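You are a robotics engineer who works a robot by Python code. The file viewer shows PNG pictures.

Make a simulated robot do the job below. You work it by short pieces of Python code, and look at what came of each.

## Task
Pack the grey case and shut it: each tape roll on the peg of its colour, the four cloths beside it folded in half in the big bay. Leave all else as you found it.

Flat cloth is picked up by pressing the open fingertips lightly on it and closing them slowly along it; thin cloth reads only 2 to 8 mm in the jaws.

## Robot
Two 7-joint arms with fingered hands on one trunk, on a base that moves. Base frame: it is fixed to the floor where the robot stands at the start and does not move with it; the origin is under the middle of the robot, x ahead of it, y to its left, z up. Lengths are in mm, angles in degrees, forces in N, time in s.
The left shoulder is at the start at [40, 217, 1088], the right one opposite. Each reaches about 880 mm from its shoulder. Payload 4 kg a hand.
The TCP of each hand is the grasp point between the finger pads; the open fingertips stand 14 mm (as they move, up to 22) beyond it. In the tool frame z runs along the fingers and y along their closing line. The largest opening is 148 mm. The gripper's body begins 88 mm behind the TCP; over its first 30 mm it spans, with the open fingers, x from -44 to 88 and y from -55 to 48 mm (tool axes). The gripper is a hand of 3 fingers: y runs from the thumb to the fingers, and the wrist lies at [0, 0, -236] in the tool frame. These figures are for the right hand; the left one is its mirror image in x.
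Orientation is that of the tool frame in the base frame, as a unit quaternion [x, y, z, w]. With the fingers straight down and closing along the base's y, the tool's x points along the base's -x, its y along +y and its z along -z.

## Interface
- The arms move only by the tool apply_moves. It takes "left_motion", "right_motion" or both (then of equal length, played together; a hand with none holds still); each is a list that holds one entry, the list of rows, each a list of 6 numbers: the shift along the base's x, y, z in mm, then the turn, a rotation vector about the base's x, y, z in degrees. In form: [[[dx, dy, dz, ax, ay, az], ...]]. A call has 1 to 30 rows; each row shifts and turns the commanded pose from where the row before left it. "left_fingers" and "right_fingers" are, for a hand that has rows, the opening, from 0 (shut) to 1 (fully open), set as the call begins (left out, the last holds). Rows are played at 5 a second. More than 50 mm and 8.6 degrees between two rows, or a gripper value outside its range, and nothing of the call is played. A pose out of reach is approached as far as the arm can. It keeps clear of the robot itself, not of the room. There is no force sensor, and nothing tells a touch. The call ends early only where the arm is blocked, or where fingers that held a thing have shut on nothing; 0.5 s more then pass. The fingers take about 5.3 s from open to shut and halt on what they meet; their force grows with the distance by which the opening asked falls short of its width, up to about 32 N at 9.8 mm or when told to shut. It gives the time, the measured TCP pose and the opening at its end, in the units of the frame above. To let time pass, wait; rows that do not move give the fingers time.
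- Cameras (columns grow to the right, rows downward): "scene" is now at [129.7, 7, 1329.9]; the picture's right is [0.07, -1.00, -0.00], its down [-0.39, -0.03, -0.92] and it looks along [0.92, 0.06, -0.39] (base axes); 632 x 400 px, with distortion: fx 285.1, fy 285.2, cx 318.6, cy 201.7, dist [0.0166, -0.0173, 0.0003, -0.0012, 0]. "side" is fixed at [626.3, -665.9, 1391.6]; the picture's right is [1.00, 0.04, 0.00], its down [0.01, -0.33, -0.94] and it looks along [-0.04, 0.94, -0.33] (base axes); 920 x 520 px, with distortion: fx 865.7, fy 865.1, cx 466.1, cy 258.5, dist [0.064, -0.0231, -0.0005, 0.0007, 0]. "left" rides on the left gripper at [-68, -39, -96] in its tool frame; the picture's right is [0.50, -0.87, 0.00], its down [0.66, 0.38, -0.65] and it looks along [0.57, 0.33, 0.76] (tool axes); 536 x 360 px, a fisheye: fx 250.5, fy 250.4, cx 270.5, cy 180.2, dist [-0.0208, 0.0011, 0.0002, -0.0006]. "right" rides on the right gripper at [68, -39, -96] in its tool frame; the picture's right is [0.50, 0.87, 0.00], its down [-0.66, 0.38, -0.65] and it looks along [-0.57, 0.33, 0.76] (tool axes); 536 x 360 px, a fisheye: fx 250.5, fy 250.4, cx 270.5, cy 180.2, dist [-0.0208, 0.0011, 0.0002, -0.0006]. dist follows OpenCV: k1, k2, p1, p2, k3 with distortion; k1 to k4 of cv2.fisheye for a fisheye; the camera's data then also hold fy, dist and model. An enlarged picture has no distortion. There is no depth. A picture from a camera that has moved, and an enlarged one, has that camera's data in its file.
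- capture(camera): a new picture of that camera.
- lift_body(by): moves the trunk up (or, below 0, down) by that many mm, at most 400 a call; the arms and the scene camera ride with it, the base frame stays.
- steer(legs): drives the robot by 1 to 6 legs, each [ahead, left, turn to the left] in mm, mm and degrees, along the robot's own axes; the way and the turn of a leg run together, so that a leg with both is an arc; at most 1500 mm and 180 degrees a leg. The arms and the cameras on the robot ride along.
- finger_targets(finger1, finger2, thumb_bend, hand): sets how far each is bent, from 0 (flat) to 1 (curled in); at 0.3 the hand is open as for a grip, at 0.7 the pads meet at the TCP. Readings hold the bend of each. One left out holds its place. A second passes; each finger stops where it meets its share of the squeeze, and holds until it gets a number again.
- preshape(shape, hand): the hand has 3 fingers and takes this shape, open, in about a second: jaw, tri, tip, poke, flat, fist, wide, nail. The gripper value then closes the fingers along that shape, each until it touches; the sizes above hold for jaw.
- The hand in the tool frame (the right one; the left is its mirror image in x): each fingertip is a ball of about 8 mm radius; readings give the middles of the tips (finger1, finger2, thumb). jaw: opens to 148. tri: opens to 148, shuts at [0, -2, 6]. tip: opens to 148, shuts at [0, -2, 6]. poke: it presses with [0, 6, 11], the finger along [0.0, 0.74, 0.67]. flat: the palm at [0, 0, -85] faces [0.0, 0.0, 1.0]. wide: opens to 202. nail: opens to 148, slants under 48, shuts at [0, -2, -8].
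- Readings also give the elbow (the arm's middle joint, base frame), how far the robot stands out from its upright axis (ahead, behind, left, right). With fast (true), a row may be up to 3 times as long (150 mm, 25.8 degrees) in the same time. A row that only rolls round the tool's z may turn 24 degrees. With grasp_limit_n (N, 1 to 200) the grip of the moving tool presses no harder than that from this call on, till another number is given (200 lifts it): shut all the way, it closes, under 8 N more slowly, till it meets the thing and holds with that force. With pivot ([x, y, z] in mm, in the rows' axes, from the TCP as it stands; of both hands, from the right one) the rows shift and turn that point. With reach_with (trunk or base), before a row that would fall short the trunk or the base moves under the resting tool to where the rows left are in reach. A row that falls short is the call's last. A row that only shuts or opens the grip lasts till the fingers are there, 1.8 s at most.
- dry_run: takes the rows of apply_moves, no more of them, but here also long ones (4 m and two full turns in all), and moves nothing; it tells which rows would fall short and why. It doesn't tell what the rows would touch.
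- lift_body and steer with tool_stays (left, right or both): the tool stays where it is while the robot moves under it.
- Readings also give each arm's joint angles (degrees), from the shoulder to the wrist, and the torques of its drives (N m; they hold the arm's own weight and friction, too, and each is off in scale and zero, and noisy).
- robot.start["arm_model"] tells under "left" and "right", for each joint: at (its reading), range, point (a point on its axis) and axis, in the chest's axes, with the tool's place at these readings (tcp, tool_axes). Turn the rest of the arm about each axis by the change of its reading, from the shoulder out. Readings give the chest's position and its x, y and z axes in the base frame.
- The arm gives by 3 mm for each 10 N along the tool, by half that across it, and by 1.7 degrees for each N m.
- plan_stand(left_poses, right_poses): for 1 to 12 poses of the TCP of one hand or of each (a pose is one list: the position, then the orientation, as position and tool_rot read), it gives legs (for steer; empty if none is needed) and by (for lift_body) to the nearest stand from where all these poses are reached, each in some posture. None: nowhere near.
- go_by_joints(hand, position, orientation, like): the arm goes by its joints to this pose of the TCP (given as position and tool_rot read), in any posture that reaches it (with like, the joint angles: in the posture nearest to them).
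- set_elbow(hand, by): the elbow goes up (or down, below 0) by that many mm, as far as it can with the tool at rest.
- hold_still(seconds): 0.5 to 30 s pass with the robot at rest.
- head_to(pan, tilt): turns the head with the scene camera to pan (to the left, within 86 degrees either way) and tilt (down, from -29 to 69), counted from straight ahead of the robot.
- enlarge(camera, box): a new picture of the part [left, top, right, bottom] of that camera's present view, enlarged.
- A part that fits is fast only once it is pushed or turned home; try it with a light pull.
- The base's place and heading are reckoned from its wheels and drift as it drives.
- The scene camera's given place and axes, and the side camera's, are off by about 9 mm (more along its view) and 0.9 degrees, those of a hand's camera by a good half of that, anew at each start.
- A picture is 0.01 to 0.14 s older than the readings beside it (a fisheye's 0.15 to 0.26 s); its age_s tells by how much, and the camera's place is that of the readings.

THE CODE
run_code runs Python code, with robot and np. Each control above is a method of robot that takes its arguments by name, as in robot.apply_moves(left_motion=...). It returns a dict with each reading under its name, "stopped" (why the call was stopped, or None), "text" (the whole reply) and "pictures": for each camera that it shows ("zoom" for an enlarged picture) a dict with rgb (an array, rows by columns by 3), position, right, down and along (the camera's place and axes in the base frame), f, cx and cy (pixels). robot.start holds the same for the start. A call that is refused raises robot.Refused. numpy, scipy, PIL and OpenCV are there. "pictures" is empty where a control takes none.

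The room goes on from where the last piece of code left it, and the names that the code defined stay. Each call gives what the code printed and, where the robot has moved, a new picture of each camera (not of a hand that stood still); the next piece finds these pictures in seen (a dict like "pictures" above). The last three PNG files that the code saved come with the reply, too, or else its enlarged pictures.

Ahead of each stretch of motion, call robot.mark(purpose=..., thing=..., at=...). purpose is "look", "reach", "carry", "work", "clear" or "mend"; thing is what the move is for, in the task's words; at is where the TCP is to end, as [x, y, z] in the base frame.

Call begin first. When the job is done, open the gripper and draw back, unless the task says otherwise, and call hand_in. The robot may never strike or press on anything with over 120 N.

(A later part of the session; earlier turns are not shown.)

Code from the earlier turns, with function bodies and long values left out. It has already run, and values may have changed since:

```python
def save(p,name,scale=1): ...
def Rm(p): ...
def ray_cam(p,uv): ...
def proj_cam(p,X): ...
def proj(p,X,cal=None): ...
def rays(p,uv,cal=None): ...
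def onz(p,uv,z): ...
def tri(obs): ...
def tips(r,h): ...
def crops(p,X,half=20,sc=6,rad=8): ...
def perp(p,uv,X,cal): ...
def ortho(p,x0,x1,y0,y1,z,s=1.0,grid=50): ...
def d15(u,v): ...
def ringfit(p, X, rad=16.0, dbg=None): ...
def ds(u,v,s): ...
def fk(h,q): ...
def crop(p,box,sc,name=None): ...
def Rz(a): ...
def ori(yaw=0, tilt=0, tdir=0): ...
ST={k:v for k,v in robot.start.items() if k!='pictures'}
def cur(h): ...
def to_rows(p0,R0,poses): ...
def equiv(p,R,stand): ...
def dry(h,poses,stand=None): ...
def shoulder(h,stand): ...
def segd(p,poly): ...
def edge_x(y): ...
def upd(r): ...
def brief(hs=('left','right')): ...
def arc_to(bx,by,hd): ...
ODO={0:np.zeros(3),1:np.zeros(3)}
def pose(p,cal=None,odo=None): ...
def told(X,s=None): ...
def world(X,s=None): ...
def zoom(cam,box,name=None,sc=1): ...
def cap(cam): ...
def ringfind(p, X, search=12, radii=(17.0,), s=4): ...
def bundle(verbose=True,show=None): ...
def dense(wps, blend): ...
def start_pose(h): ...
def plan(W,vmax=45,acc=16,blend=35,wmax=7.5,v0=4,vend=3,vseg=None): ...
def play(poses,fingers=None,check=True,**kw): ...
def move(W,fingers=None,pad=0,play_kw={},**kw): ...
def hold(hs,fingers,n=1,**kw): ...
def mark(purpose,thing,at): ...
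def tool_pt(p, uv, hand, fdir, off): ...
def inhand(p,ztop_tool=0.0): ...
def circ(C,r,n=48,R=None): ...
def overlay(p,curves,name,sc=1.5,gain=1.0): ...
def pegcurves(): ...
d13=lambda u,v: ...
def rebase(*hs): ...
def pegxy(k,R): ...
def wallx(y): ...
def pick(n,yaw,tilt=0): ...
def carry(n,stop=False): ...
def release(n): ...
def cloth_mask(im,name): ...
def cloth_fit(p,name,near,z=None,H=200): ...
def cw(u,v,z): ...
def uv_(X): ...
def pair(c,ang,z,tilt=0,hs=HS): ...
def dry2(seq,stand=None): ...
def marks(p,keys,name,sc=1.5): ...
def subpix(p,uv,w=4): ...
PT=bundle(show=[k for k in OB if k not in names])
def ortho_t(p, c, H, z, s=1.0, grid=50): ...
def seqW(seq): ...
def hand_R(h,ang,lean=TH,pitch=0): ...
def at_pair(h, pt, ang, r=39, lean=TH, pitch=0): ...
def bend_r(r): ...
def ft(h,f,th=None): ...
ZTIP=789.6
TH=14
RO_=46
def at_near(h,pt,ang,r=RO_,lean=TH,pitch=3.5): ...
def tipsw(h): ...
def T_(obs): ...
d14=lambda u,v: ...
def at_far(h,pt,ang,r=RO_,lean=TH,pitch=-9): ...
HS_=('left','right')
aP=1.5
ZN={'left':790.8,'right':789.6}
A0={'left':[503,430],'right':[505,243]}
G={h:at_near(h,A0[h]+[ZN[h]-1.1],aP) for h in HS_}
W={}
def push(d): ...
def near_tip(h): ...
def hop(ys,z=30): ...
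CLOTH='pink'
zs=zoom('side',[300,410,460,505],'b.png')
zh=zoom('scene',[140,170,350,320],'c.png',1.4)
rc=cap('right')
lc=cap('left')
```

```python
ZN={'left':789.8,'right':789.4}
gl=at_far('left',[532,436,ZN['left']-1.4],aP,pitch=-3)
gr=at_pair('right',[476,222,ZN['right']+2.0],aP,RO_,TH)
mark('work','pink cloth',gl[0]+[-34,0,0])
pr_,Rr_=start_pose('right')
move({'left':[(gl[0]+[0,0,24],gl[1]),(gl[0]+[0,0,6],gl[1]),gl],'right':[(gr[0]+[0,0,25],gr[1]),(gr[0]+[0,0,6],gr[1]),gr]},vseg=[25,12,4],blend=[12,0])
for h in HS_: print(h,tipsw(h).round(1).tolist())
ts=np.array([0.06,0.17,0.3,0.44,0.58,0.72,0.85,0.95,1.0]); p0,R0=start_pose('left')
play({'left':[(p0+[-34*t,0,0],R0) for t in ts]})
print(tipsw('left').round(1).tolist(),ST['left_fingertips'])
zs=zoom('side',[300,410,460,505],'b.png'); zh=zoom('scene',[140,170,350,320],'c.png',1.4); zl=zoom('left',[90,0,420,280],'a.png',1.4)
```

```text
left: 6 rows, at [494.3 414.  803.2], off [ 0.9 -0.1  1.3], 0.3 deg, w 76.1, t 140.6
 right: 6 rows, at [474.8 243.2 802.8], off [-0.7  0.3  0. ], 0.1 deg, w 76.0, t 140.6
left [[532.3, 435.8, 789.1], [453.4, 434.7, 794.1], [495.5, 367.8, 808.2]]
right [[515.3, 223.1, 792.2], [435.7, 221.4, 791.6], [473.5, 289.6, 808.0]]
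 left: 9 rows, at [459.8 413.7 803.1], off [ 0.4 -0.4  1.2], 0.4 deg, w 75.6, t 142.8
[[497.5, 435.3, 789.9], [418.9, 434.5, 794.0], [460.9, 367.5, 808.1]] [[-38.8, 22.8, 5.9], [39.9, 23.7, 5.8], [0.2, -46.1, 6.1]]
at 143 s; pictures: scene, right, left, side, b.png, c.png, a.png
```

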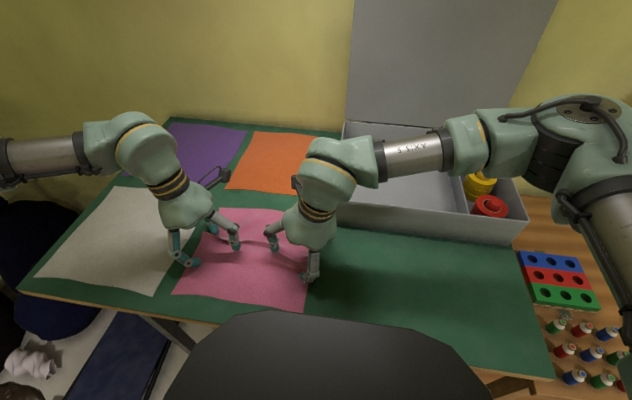

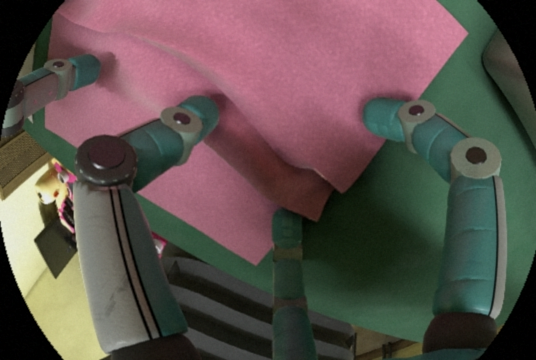

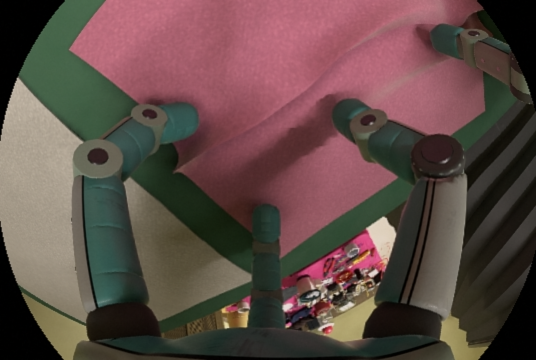

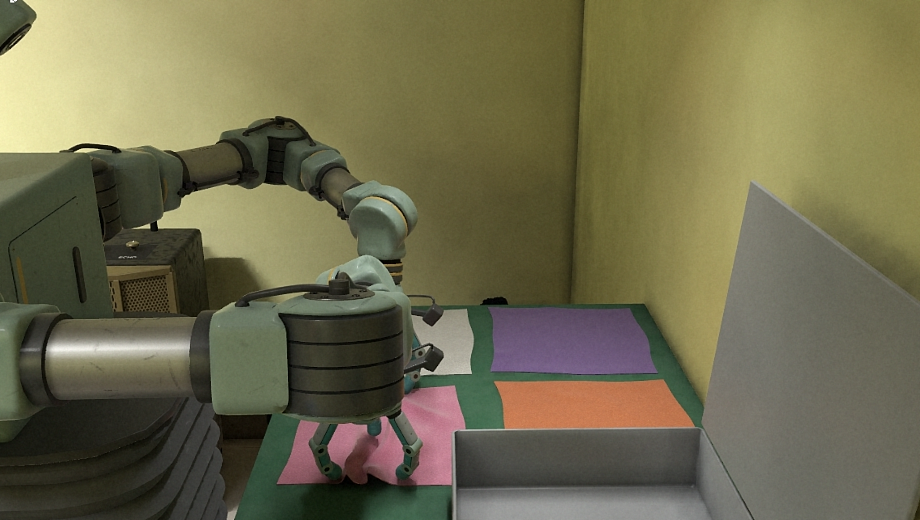

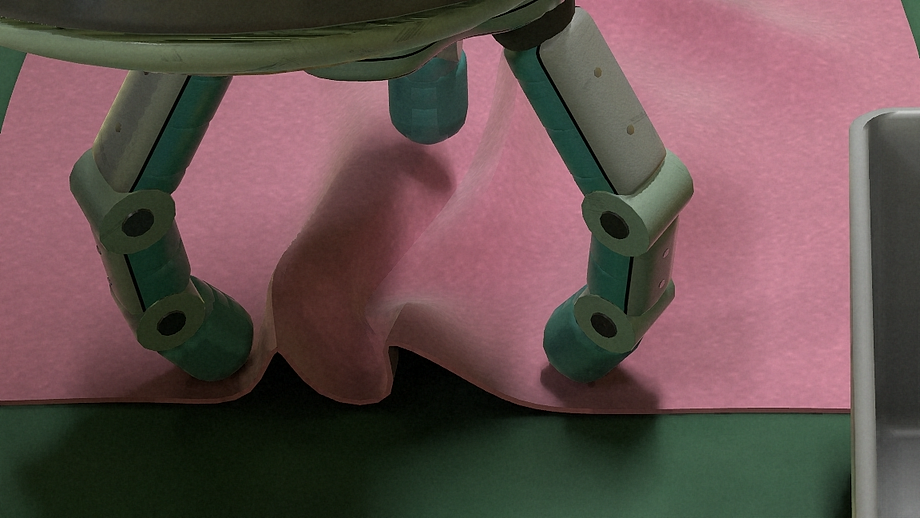

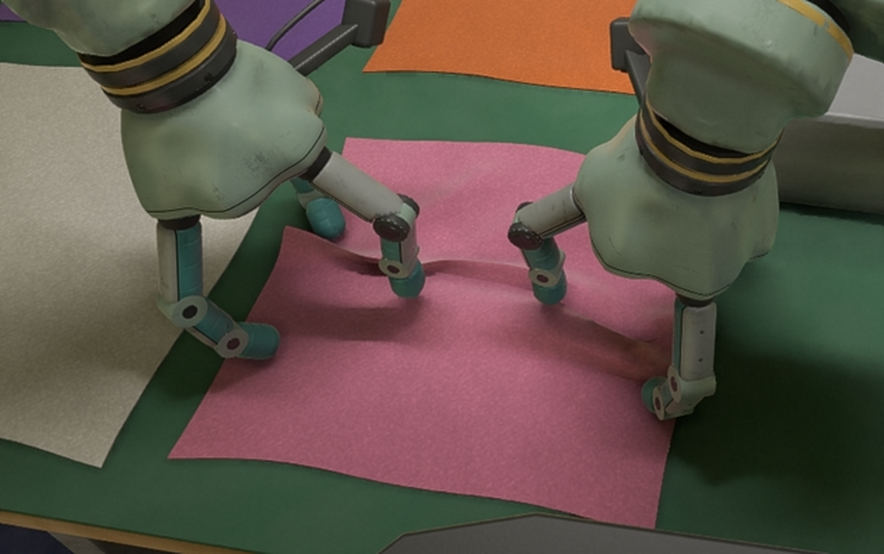

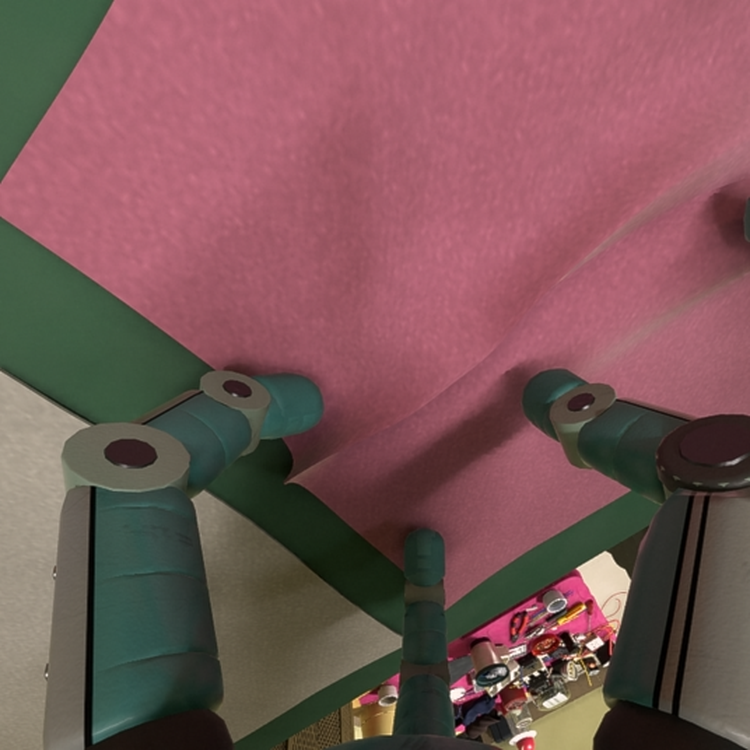

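```python
rc=cap('right'); lc=cap('left')
print('crest L',T_([(zl,d14(286,483)),(zh,d14(285,227))]))
print('crest R near',T_([(zs,(276,352)),(rc,(318,221))]),'far',T_([(zs,(393,346)),(rc,(343,193))]))
for nm,p,uv in [('nr',zh,d14(654,527)),('fr',rc,(468,33)),('fl',zh,d14(345,138)),('fl',lc,(70,50)),('nl',zh,d14(168,458))]:
    print(nm,p['cam'],told(onz(p,uv,782)).round(1))
```

```text
crest L (array([483.5, 449.1, 806.7]), array([0.4, 0.4]))
crest R near (array([453.2, 208.7, 797.4]), array([1.4, 1.4])) far (array([477.6, 211.1, 797.9]), array([2.2, 2.2]))
nr scene [373.1 208.2 782. ]
fr right [581.4 210.3 782. ]
fl scene [570.1 459.8 782. ]
fl left [564.7 460.5 782. ]
nl scene [355.2 454.3 782. ]
at 143 s; pictures: none, as the robot has not moved
```

```python
g=at_near('left',[418,436,790.0-1.4],aP,pitch=3)
mark('work','pink cloth',g[0]+[28,0,0])
p0,R0=start_pose('left'); gm=at_pair('left',[458,436,792],aP,RO_,TH)
ts=np.array([0.08,0.22,0.38,0.54,0.7,0.86,1.0])
L=[gm,(g[0]+[0,0,1],g[1]),g]+[(g[0]+[28*t,0,0],g[1]) for t in ts]
play({'left':L})
print(tipsw('left').round(1).tolist(),ST['left_fingertips'])
zh=zoom('scene',[140,170,350,320],'c.png',1.4); zl=zoom('left',[90,0,420,280],'a.png',1.4); lc=cap('left')
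```

```text
left: 10 rows, at [484.2 415.7 803.1], off [-1.5 -0.5  1. ], 0.8 deg, w 76.3, t 145.3
[[523.8, 438.2, 793.7], [443.8, 437.2, 789.3], [485.2, 369.5, 808.0]] [[-39.8, 23.3, 5.8], [40.3, 25.0, 6.4], [0.2, -46.1, 6.1]]
at 145 s; pictures: scene, left, side, c.png, a.png
```

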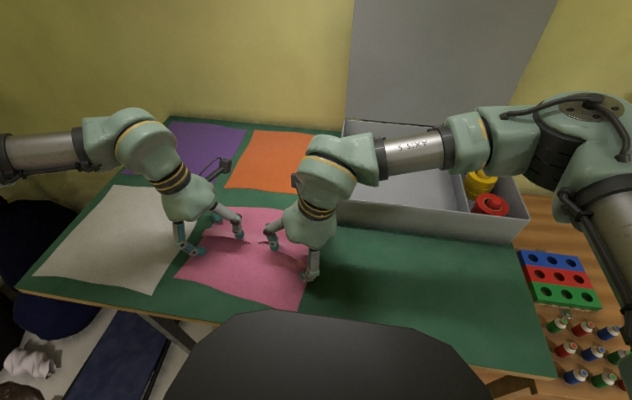

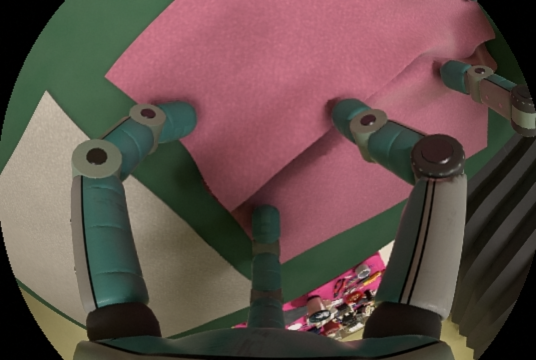

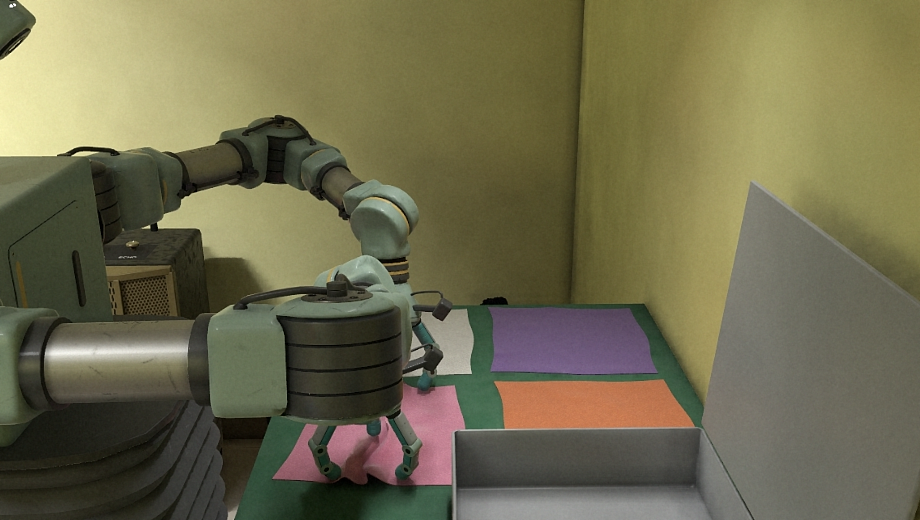

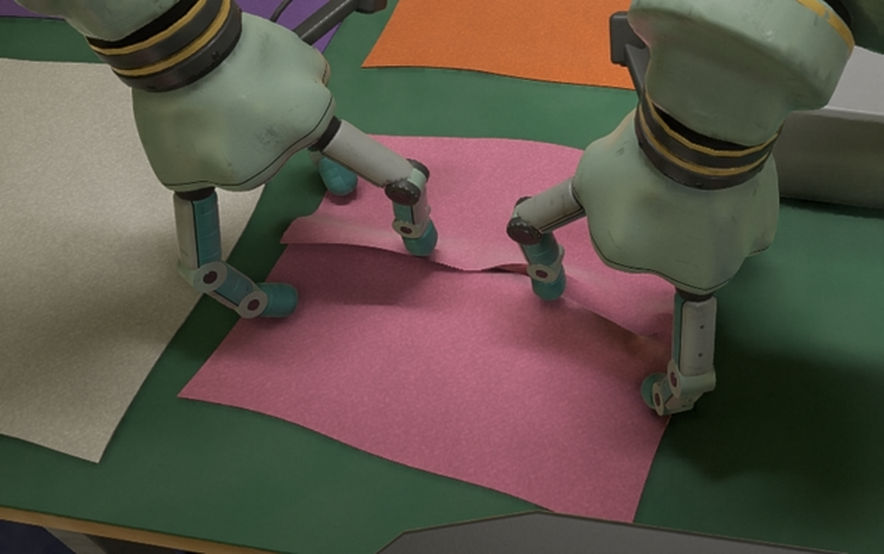

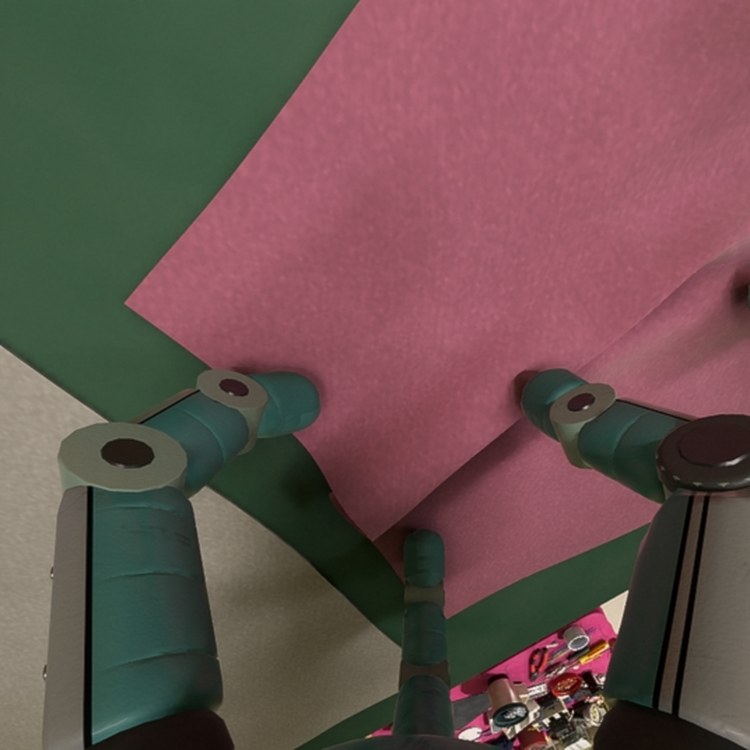

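```python
print('crest L',T_([(zl,d14(373,540)),(zh,d14(280,243))]))
for nm,p,uv in [('fl',zl,d14(124,303)),('nl',zh,d14(177,396)),('nl',zl,d14(445,618))]:
    print(nm,p['cam'],told(onz(p,uv,782)).round(1))
zl2=zoom('left',[180,130,290,250],'a.png',1.3); zh2=zoom('scene',[180,210,240,255],'c.png',1.4); zs2=zoom('side',[260,440,460,505],'b.png')
print('nr',told(onz(zs2,(64,214),782)))
```

```text
crest L (array([470.5, 444.6, 805.5]), array([0.3, 0.3]))
fl left [566.8 460.9 782. ]
nl scene [384.5 465.3 782. ]
nl left [385.5 454.5 782. ]
nr [353.644 270.163 782.   ]
at 145 s; pictures: a.png, c.png, b.png
```

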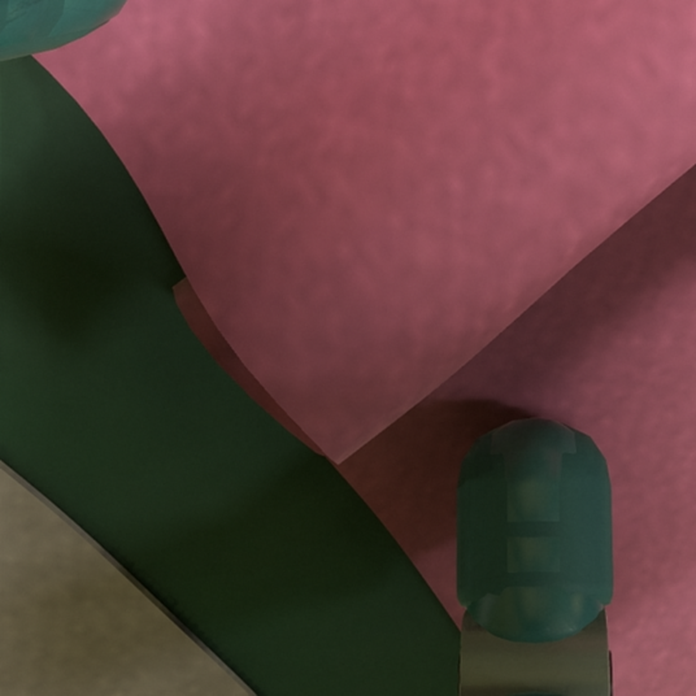

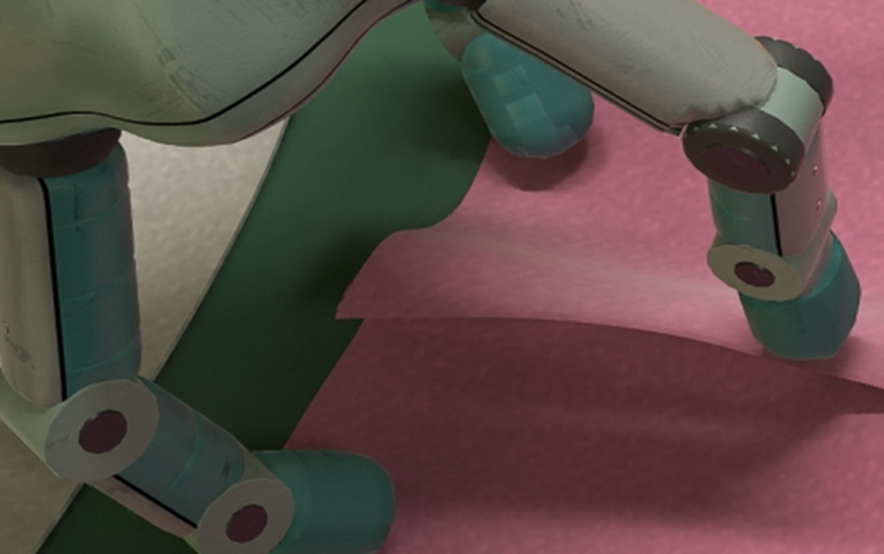

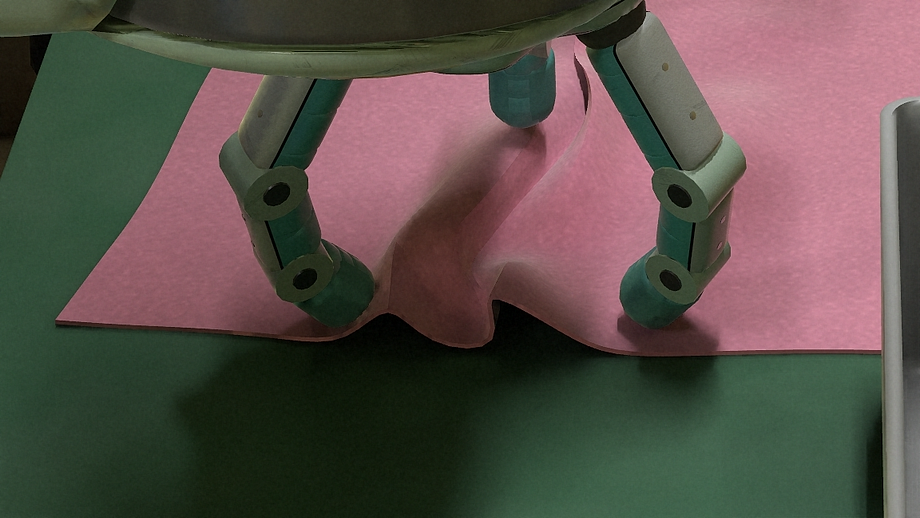

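```python
gl=at_pair('left',[477,441,790.0+1.0],aP,RO_,TH); gr=at_pair('right',[474,222,789.4+1.0],aP,RO_,TH)
mark('work','pink cloth',gr[0])
p0,R0=start_pose('left')
play({'left':[((p0+gl[0])/2+[0,0,2],gl[1]),gl],'right':[gr,gr]},grasp_limit_n=200)
ft('left',0.63); ft('right',0.63)
zl2=zoom('left',[170,70,370,250],'a.png',1.3); zh2=zoom('scene',[160,190,330,300],'c.png',1.4); zs2=zoom('side',[290,430,450,505],'b.png')
```

```text
left: 2 rows, at [477.8 419.8 802.7], off [ 0.3 -0.3  0.3], 0.4 deg, w 75.8, t 146.3
 right: 2 rows, at [473.  243.  801.7], off [-0.5  0.1 -0.1], 0.2 deg, w 76.1, t 146.3
  left bend [0.63, 0.63, 0.49] tips [[-18.7, 11.0, 5.6], [18.3, 10.1, 6.6], [0.2, -46.1, 6.1]] off [ 0.2 -0.3  0.3] pair z [794.7 793.8] t 147.3
  right bend [0.63, 0.62, 0.49] tips [[18.7, 11.1, 6.0], [-19.5, 11.0, 6.0], [-0.1, -46.3, 6.1]] off [-0.7  0.3 -0.4] pair z [792.9 793. ] t 148.2
at 148 s; pictures: scene, right, left, side, a.png, c.png, b.png
```

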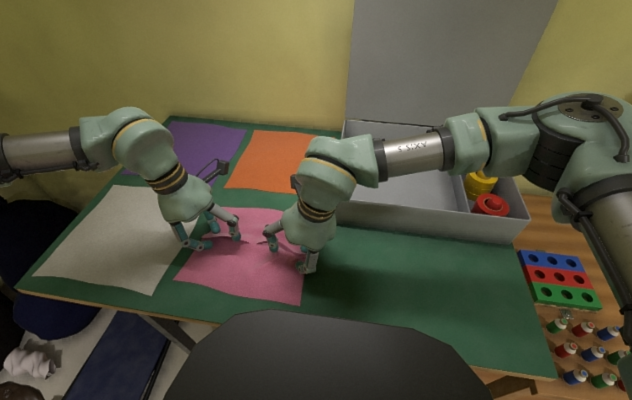

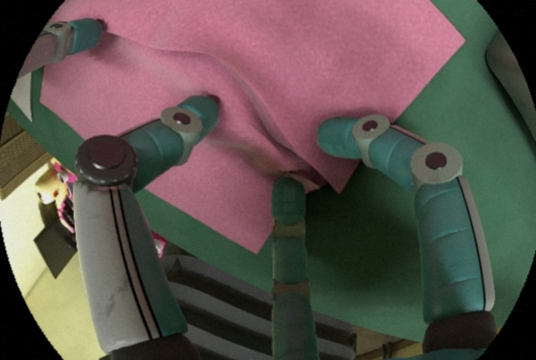

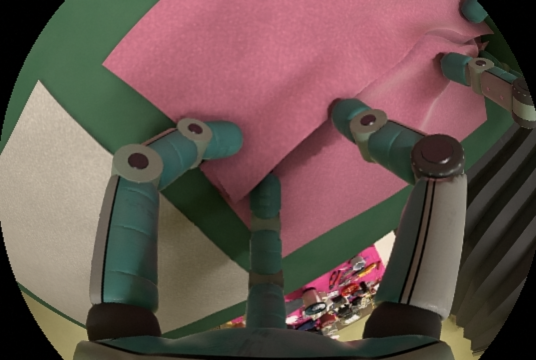

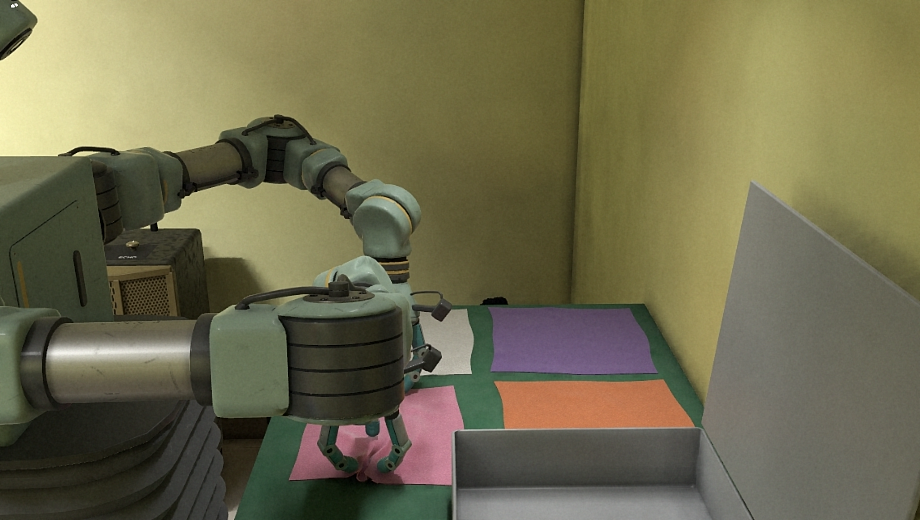

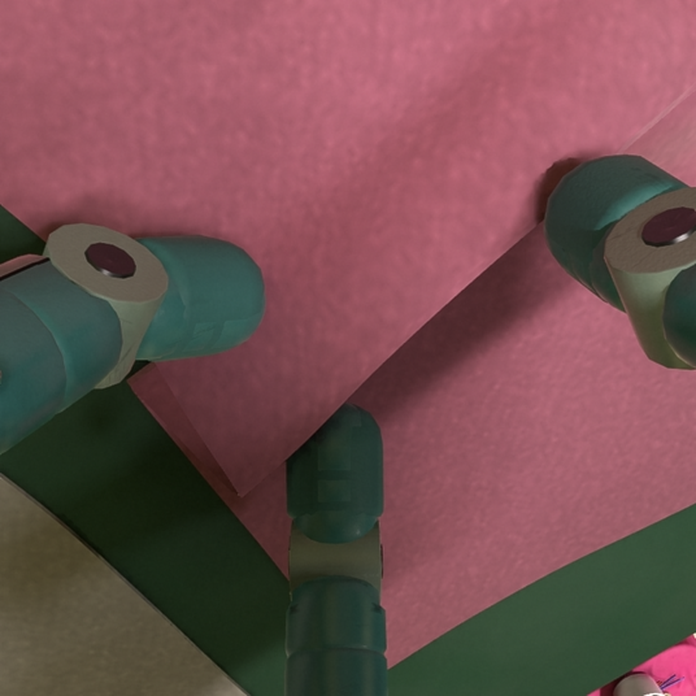

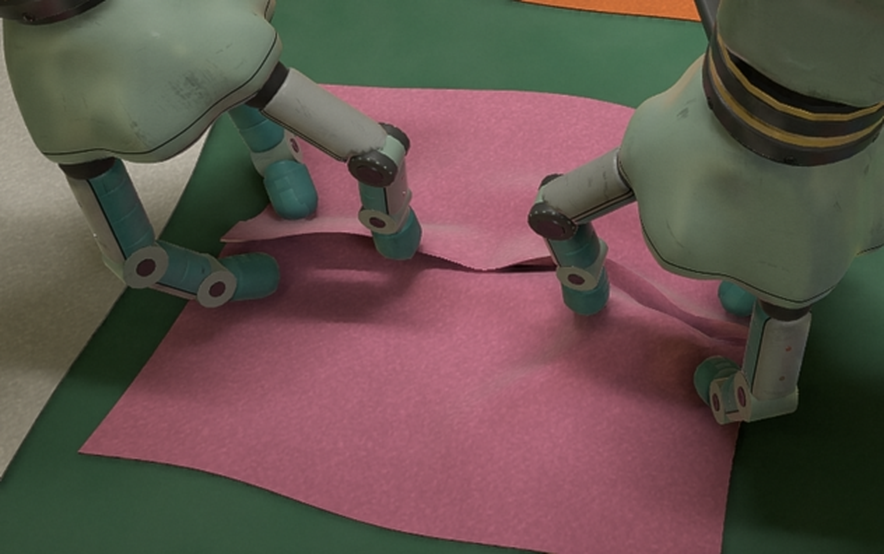

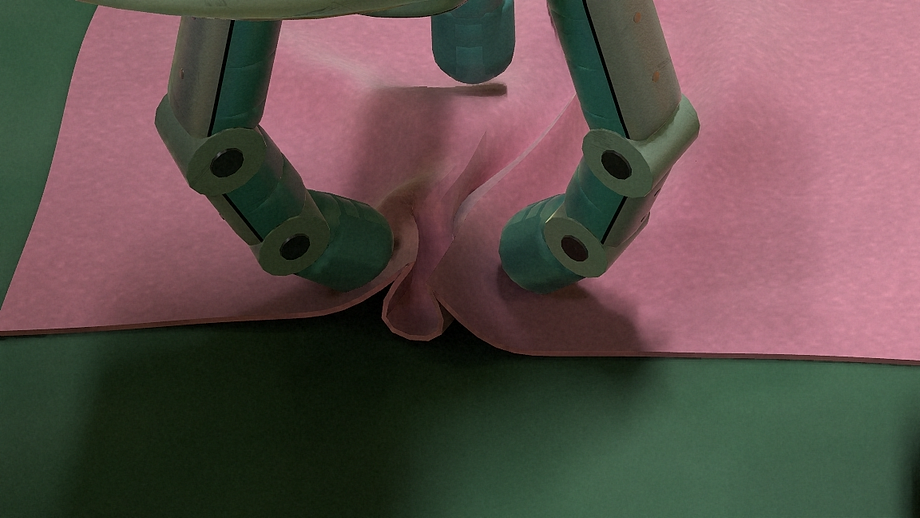

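```python
play({h:[(start_pose(h)[0]+[0,4 if h=='left' else -4,-2.6],start_pose(h)[1])] for h in HS_})
ft('left',0.715); ft('right',0.715)
zl2=zoom('left',[170,70,370,250],'a.png',1.3); zh2=zoom('scene',[160,190,330,300],'c.png',1.4); zs2=zoom('side',[310,440,420,500],'b.png')
```

```text
left: 1 rows, at [477.9 423.5 800.2], off [ 0.4 -0.6  0.4], 0.4 deg, w 44.6, t 148.9
 right: 1 rows, at [473.1 238.7 799.2], off [-0.4 -0.2  0. ], 0.1 deg, w 44.6, t 148.9
  left bend [0.69, 0.69, 0.49] tips [[-8.9, 3.3, 6.2], [8.2, 3.7, 6.8], [0.2, -46.1, 6.1]] off [ 0.3 -0.3  0.2] pair z [793.2 792.5] t 149.8
  right bend [0.69, 0.69, 0.49] tips [[9.0, 4.1, 5.8], [-9.2, 4.2, 6.4], [-0.1, -46.3, 6.1]] off [-0.6  0.  -0.1] pair z [792.5 791.9] t 150.7
at 151 s; pictures: scene, right, left, side, a.png, c.png, b.png
```

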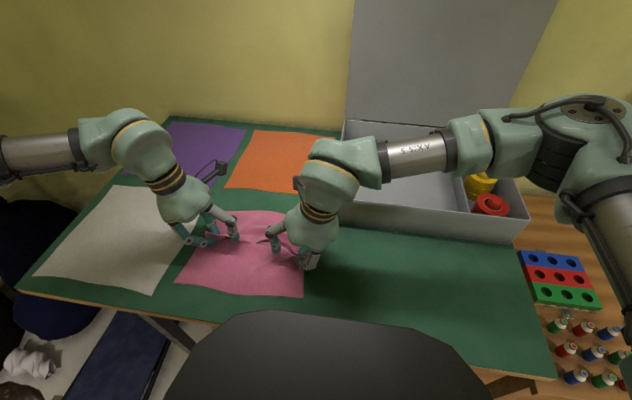

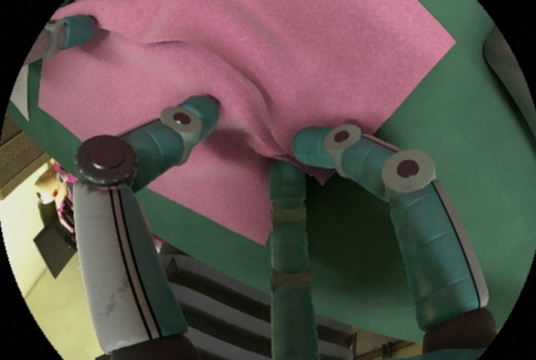

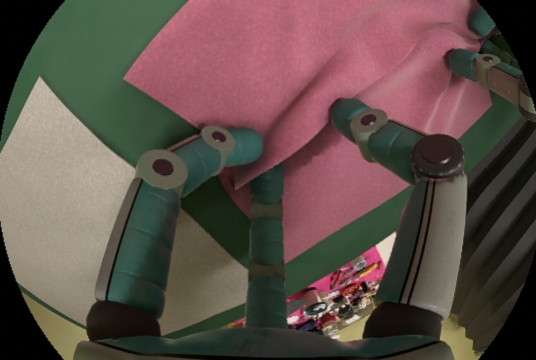

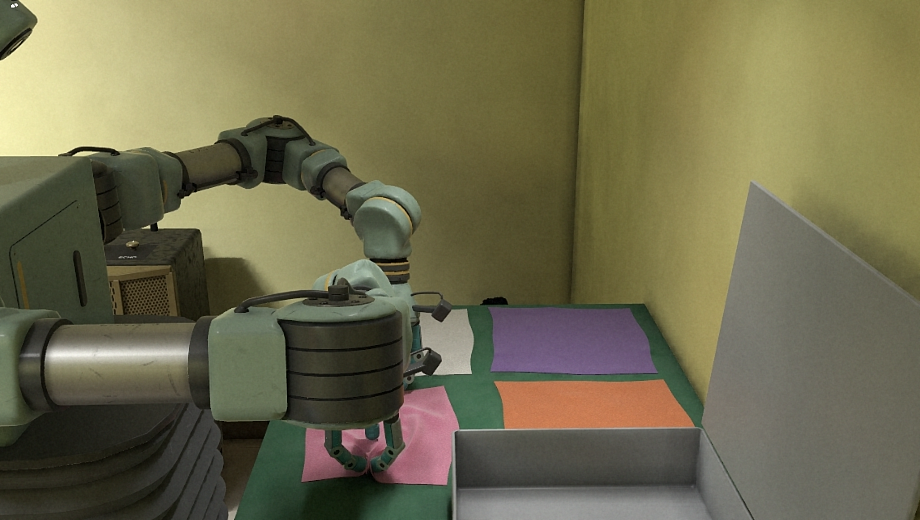

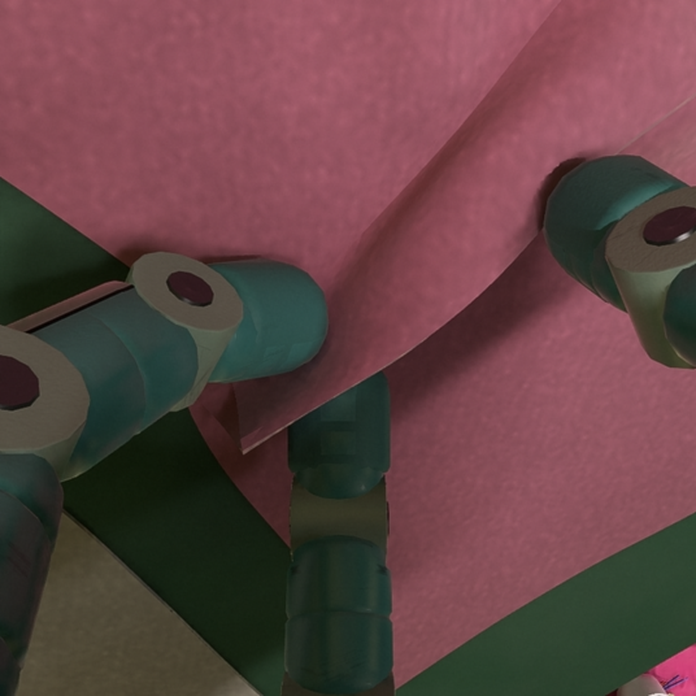

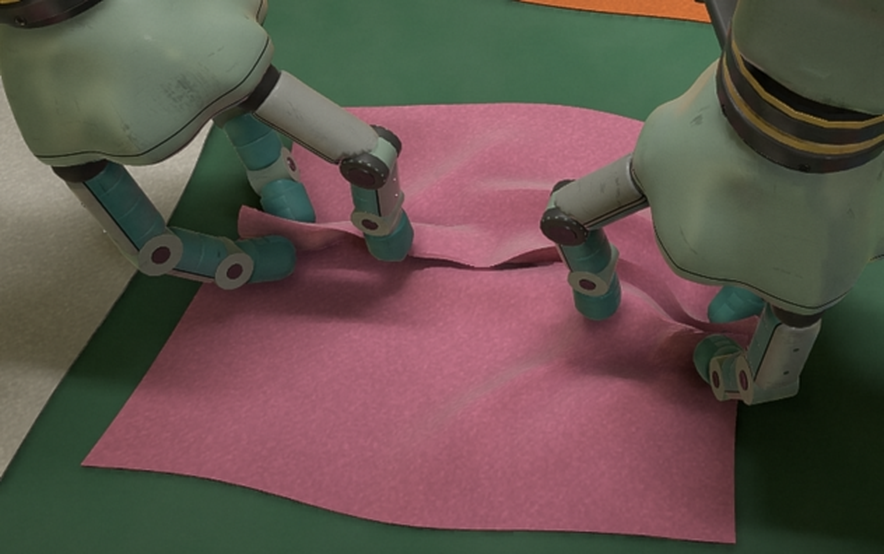

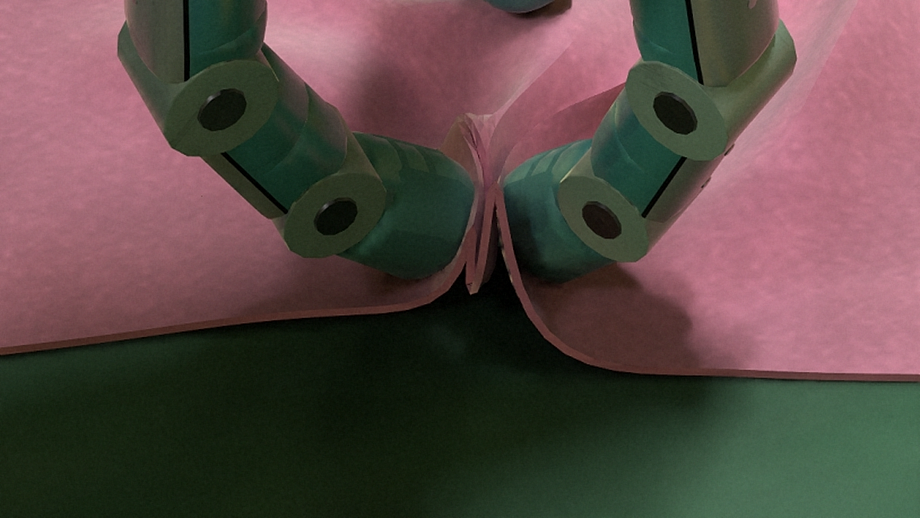

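```python
def pinch_pt(h):
    p,R=start_pose(h); return p+R.apply([0,4,6])
def at_pinch(h,pt,ang,lean=TH,pitch=0): return at_pair(h,pt,ang,8,lean,pitch)
print({h:pinch_pt(h).round(1) for h in HS_})
W={}
for h in HS_:
    q=pinch_pt(h); s=1 if h=='left' else -1
    W[h]=[at_pinch(h,q+[0,2*s,40],aP),at_pinch(h,[476,q[1]+3*s,925],0,9)]
mark('carry','pink cloth',W['right'][-1][0])
move(W,vseg=[14,25],blend=0)
zh2=zoom('scene',[120,130,350,320],'c.png',1.4); zs2=zoom('side',[240,280,520,500],'b.png'); print(ST['left_fingertips'],ST['right_fingertips'])
```

```text
{'left': array([477.5, 426.6, 793. ]), 'right': array([473.5, 236.4, 792.4])}
 left: 8 rows, at [476.  426.2 931.9], off [ 0.  -0.4  0.3], 0.2 deg, w 36.2, t 152.9
 right: 8 rows, at [475.9 236.6 931.1], off [-0.1  0.2 -0.5], 0.2 deg, w 36.0, t 152.9
[[-8.9, 3.3, 6.2], [8.2, 3.7, 6.8], [0.2, -46.1, 6.1]] [[9.0, 4.1, 5.8], [-9.2, 4.2, 6.4], [-0.1, -46.3, 6.1]]
at 153 s; pictures: scene, right, left, side, c.png, b.png
```

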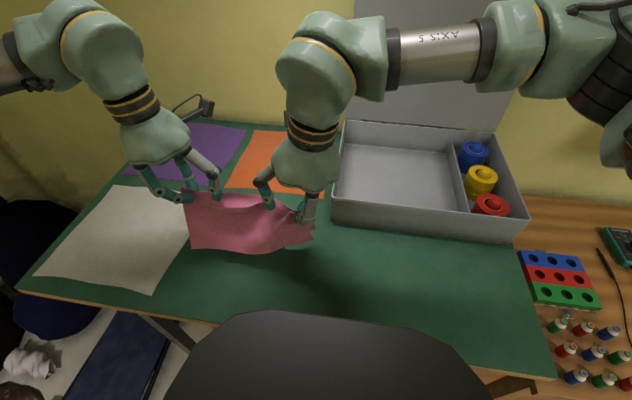

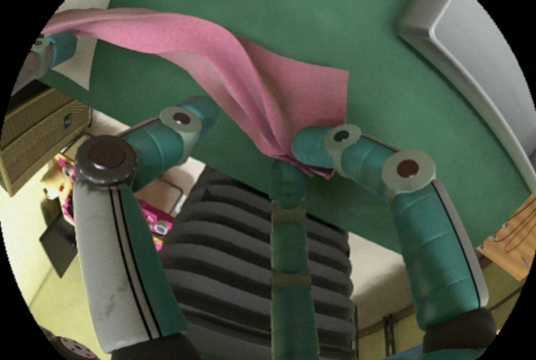

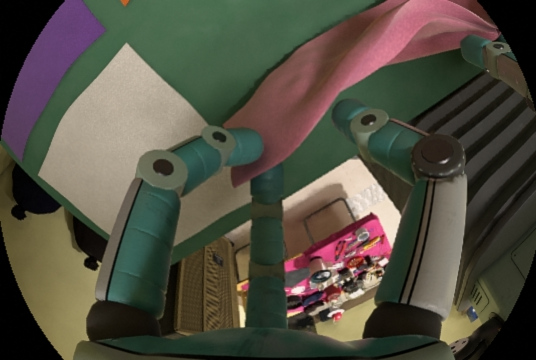

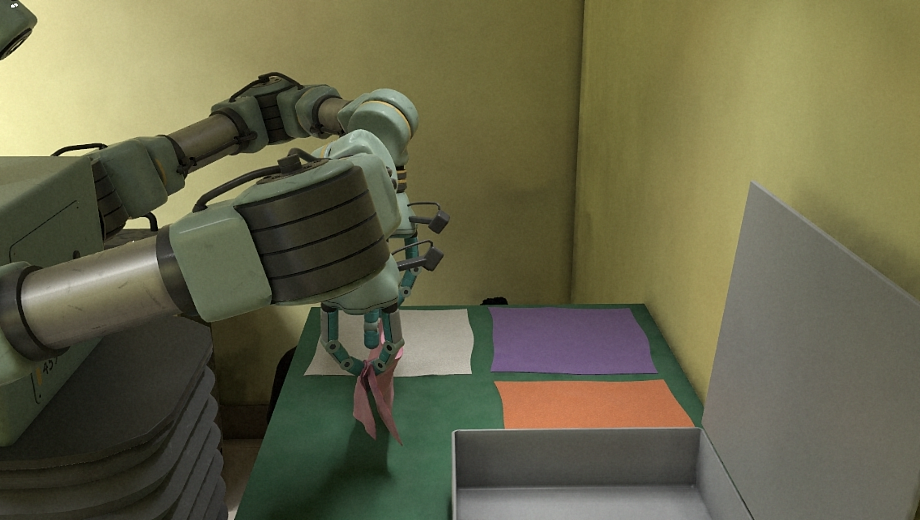

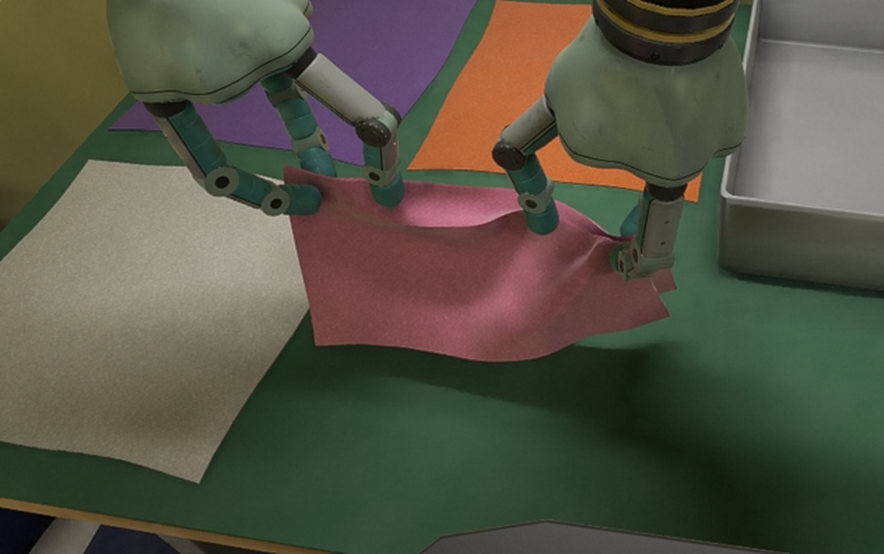

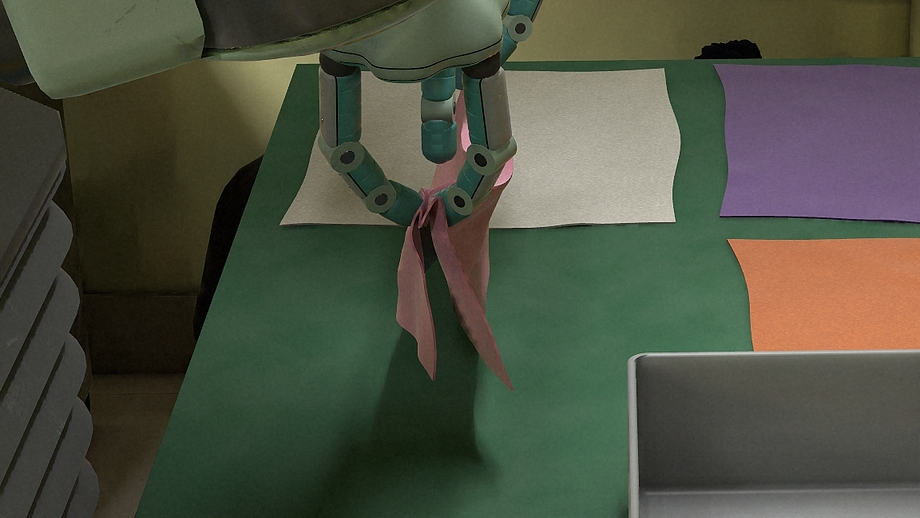

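```python
rc=cap('right'); lc=cap('left')
print('near R',T_([(zs2,(434,380)),(zh2,d14(669,316))]),'far R',T_([(zs2,(514,389)),(zh2,d14(676,290)),(rc,(349,71))]))
o,d=rays(zh2,d14(315,345)); 
for x in (465,475,485): print('near L if x',x,told(o+d[0]*(x-o[0])/d[0][0]).round(0))
print('top L',T_([(zh2,d14(286,167)),(lc,(233,187))]))
for off in (11,):
    print('f1 (far) k2,k1',tool_pt(rc,(342,136),'right',30,off),tool_pt(rc,(406,170),'right',30,off),' thumb',tool_pt(rc,(180,118),'right',270,off),tool_pt(rc,(104,157),'right',270,off+2))
pp,R=cur('right')
for nm,uv in [('tips',(425,213)),('near k2',(380,198)),('near k1',(347,156)),('near k1 outer',(317,138)),('near base',(340,68)),('palm near',(318,52)),('palm far',(505,45)),('palm low',(410,81))]:
    o,d=rays(zs2,uv); o=told(o); d=Rz(-ODO[2][2]).apply(d[0]); out=[]
    for yt in (4,25,35,48):
        oo=R.inv().apply(o-pp); dd=R.inv().apply(d); out.append((oo+dd*(yt-oo[1])/dd[1]).round(0))
    print(nm,out)
for k in ['case_nl','case_nr','case_fl','case_fr','div_f','lid_tl']: print(k,told(PT[k]).round(1))
```

```text
near R (array([485.1, 213. , 842.2]), array([3.4, 3.4])) far R (array([519.1, 216.6, 831.7]), array([2.8, 1.4, 1.7]))
near L if x 465 [473. 490. 740.]
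near L if x 475 [484. 503. 720.]
near L if x 485 [494. 515. 700.]
top L (array([478.1, 442.1, 940.2]), array([1.6, 1.6]))
f1 (far) k2,k1 (26.4, -14.3) (39.6, -42.7)  thumb (50.3, -21.1) (61.2, -52.1)
tips [array([2., 4., 9.]), array([ 6., 25., -6.]), array([  7.,  35., -13.]), array([ 10.,  48., -23.])]
near k2 [array([-19.,   4.,   1.]), array([-15.,  25., -15.]), array([-13.,  35., -22.]), array([-11.,  48., -31.])]
near k1 [array([-34.,   4., -24.]), array([-29.,  25., -39.]), array([-27.,  35., -46.]), array([-25.,  48., -55.])]
near k1 outer [array([-48.,   4., -34.]), array([-43.,  25., -49.]), array([-41.,  35., -56.]), array([-38.,  48., -64.])]
near base [array([-33.,   4., -75.]), array([-29.,  25., -88.]), array([-27.,  35., -94.]), array([ -24.,   48., -102.])]
palm near [array([-43.,   4., -83.]), array([-39.,  25., -96.]), array([ -37.,   35., -103.]), array([ -34.,   48., -111.])]
palm far [array([ 45.,   4., -89.]), array([  48.,   25., -102.]), array([  49.,   35., -108.]), array([  50.,   48., -116.])]
palm low [array([ -1.,   4., -68.]), array([  3.,  25., -81.]), array([  4.,  35., -88.]), array([  7.,  48., -96.])]
case_nl [581.3 196.2 863.7]
case_nr [ 602.2 -180.9  863. ]
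case_fl [863.3 210.  866. ]
case_fr [ 885.3 -166.2  862.5]
div_f [879.2 -75.3 827.3]
lid_tl [ 889.9  213.7 1156.3]
at 154 s; pictures: none, as the robot has not moved
```

```python
CO=np.array([580.5,196.2,0]); CA=3.15
def bay(u,z,pitch,lean=5,hs=101.5,vc=-146):
    return {'left':at_pinch('left',cw(u,vc+hs,z),CA,lean,pitch),'right':at_pinch('right',cw(u,vc-hs,z),CA,lean,pitch)}
def free(c,z,ang=0,pitch=0,lean=9,hs=100):
    e=Rz(ang).apply([0,1,0]); c=np.array([c[0],c[1],z],float)
    return {'left':at_pinch('left',c+hs*e,ang,lean,pitch),'right':at_pinch('right',c-hs*e,ang,lean,pitch)}
rebase(*HS_)
seq=[free((490,318),992,0.3,2),bay(190,992,20),bay(214,903,25)]
mark('carry','pink cloth',bay(118,800,25)['right'][0])
move(seqW(seq),vmax=36,acc=9,blend=[45,55])
brief()
zh2=zoom('scene',[290,70,540,260],'c.png',1.4); zs2=zoom('side',[440,300,800,520],'b.png')
```

```text
left: 18 rows, at [794.7 160.1 908.4], off [ 0.6  0.2 -0.3], 0.3 deg, w 36.2, t 158.7
 right: 18 rows, at [805.3 -35.3 908.2], off [ 0.4  0.6 -0.5], 0.3 deg, w 36.0, t 158.7
left [794.7 160.1 908.4] z [ 0.423 -0.062 -0.904] yaw 1.2 w 36.2 elbow [468.0, 347.0, 1130.0] q [97.4, 1.3, -98.9, 50.4, -117.3, 79.8, -63.1]
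right [805.3 -35.3 908.2] z [ 0.412  0.107 -0.905] yaw -174.9 w 36.0 elbow [474.0, -221.0, 1148.0] q [102.0, 29.6, -106.7, 68.8, -109.3, 72.4, -69.2]
t 158.7 base [79.2, 122.2, 4.5] chest [87.0, 121.5, 1086.4]
at 159 s; pictures: scene, right, left, side, c.png, b.png
```

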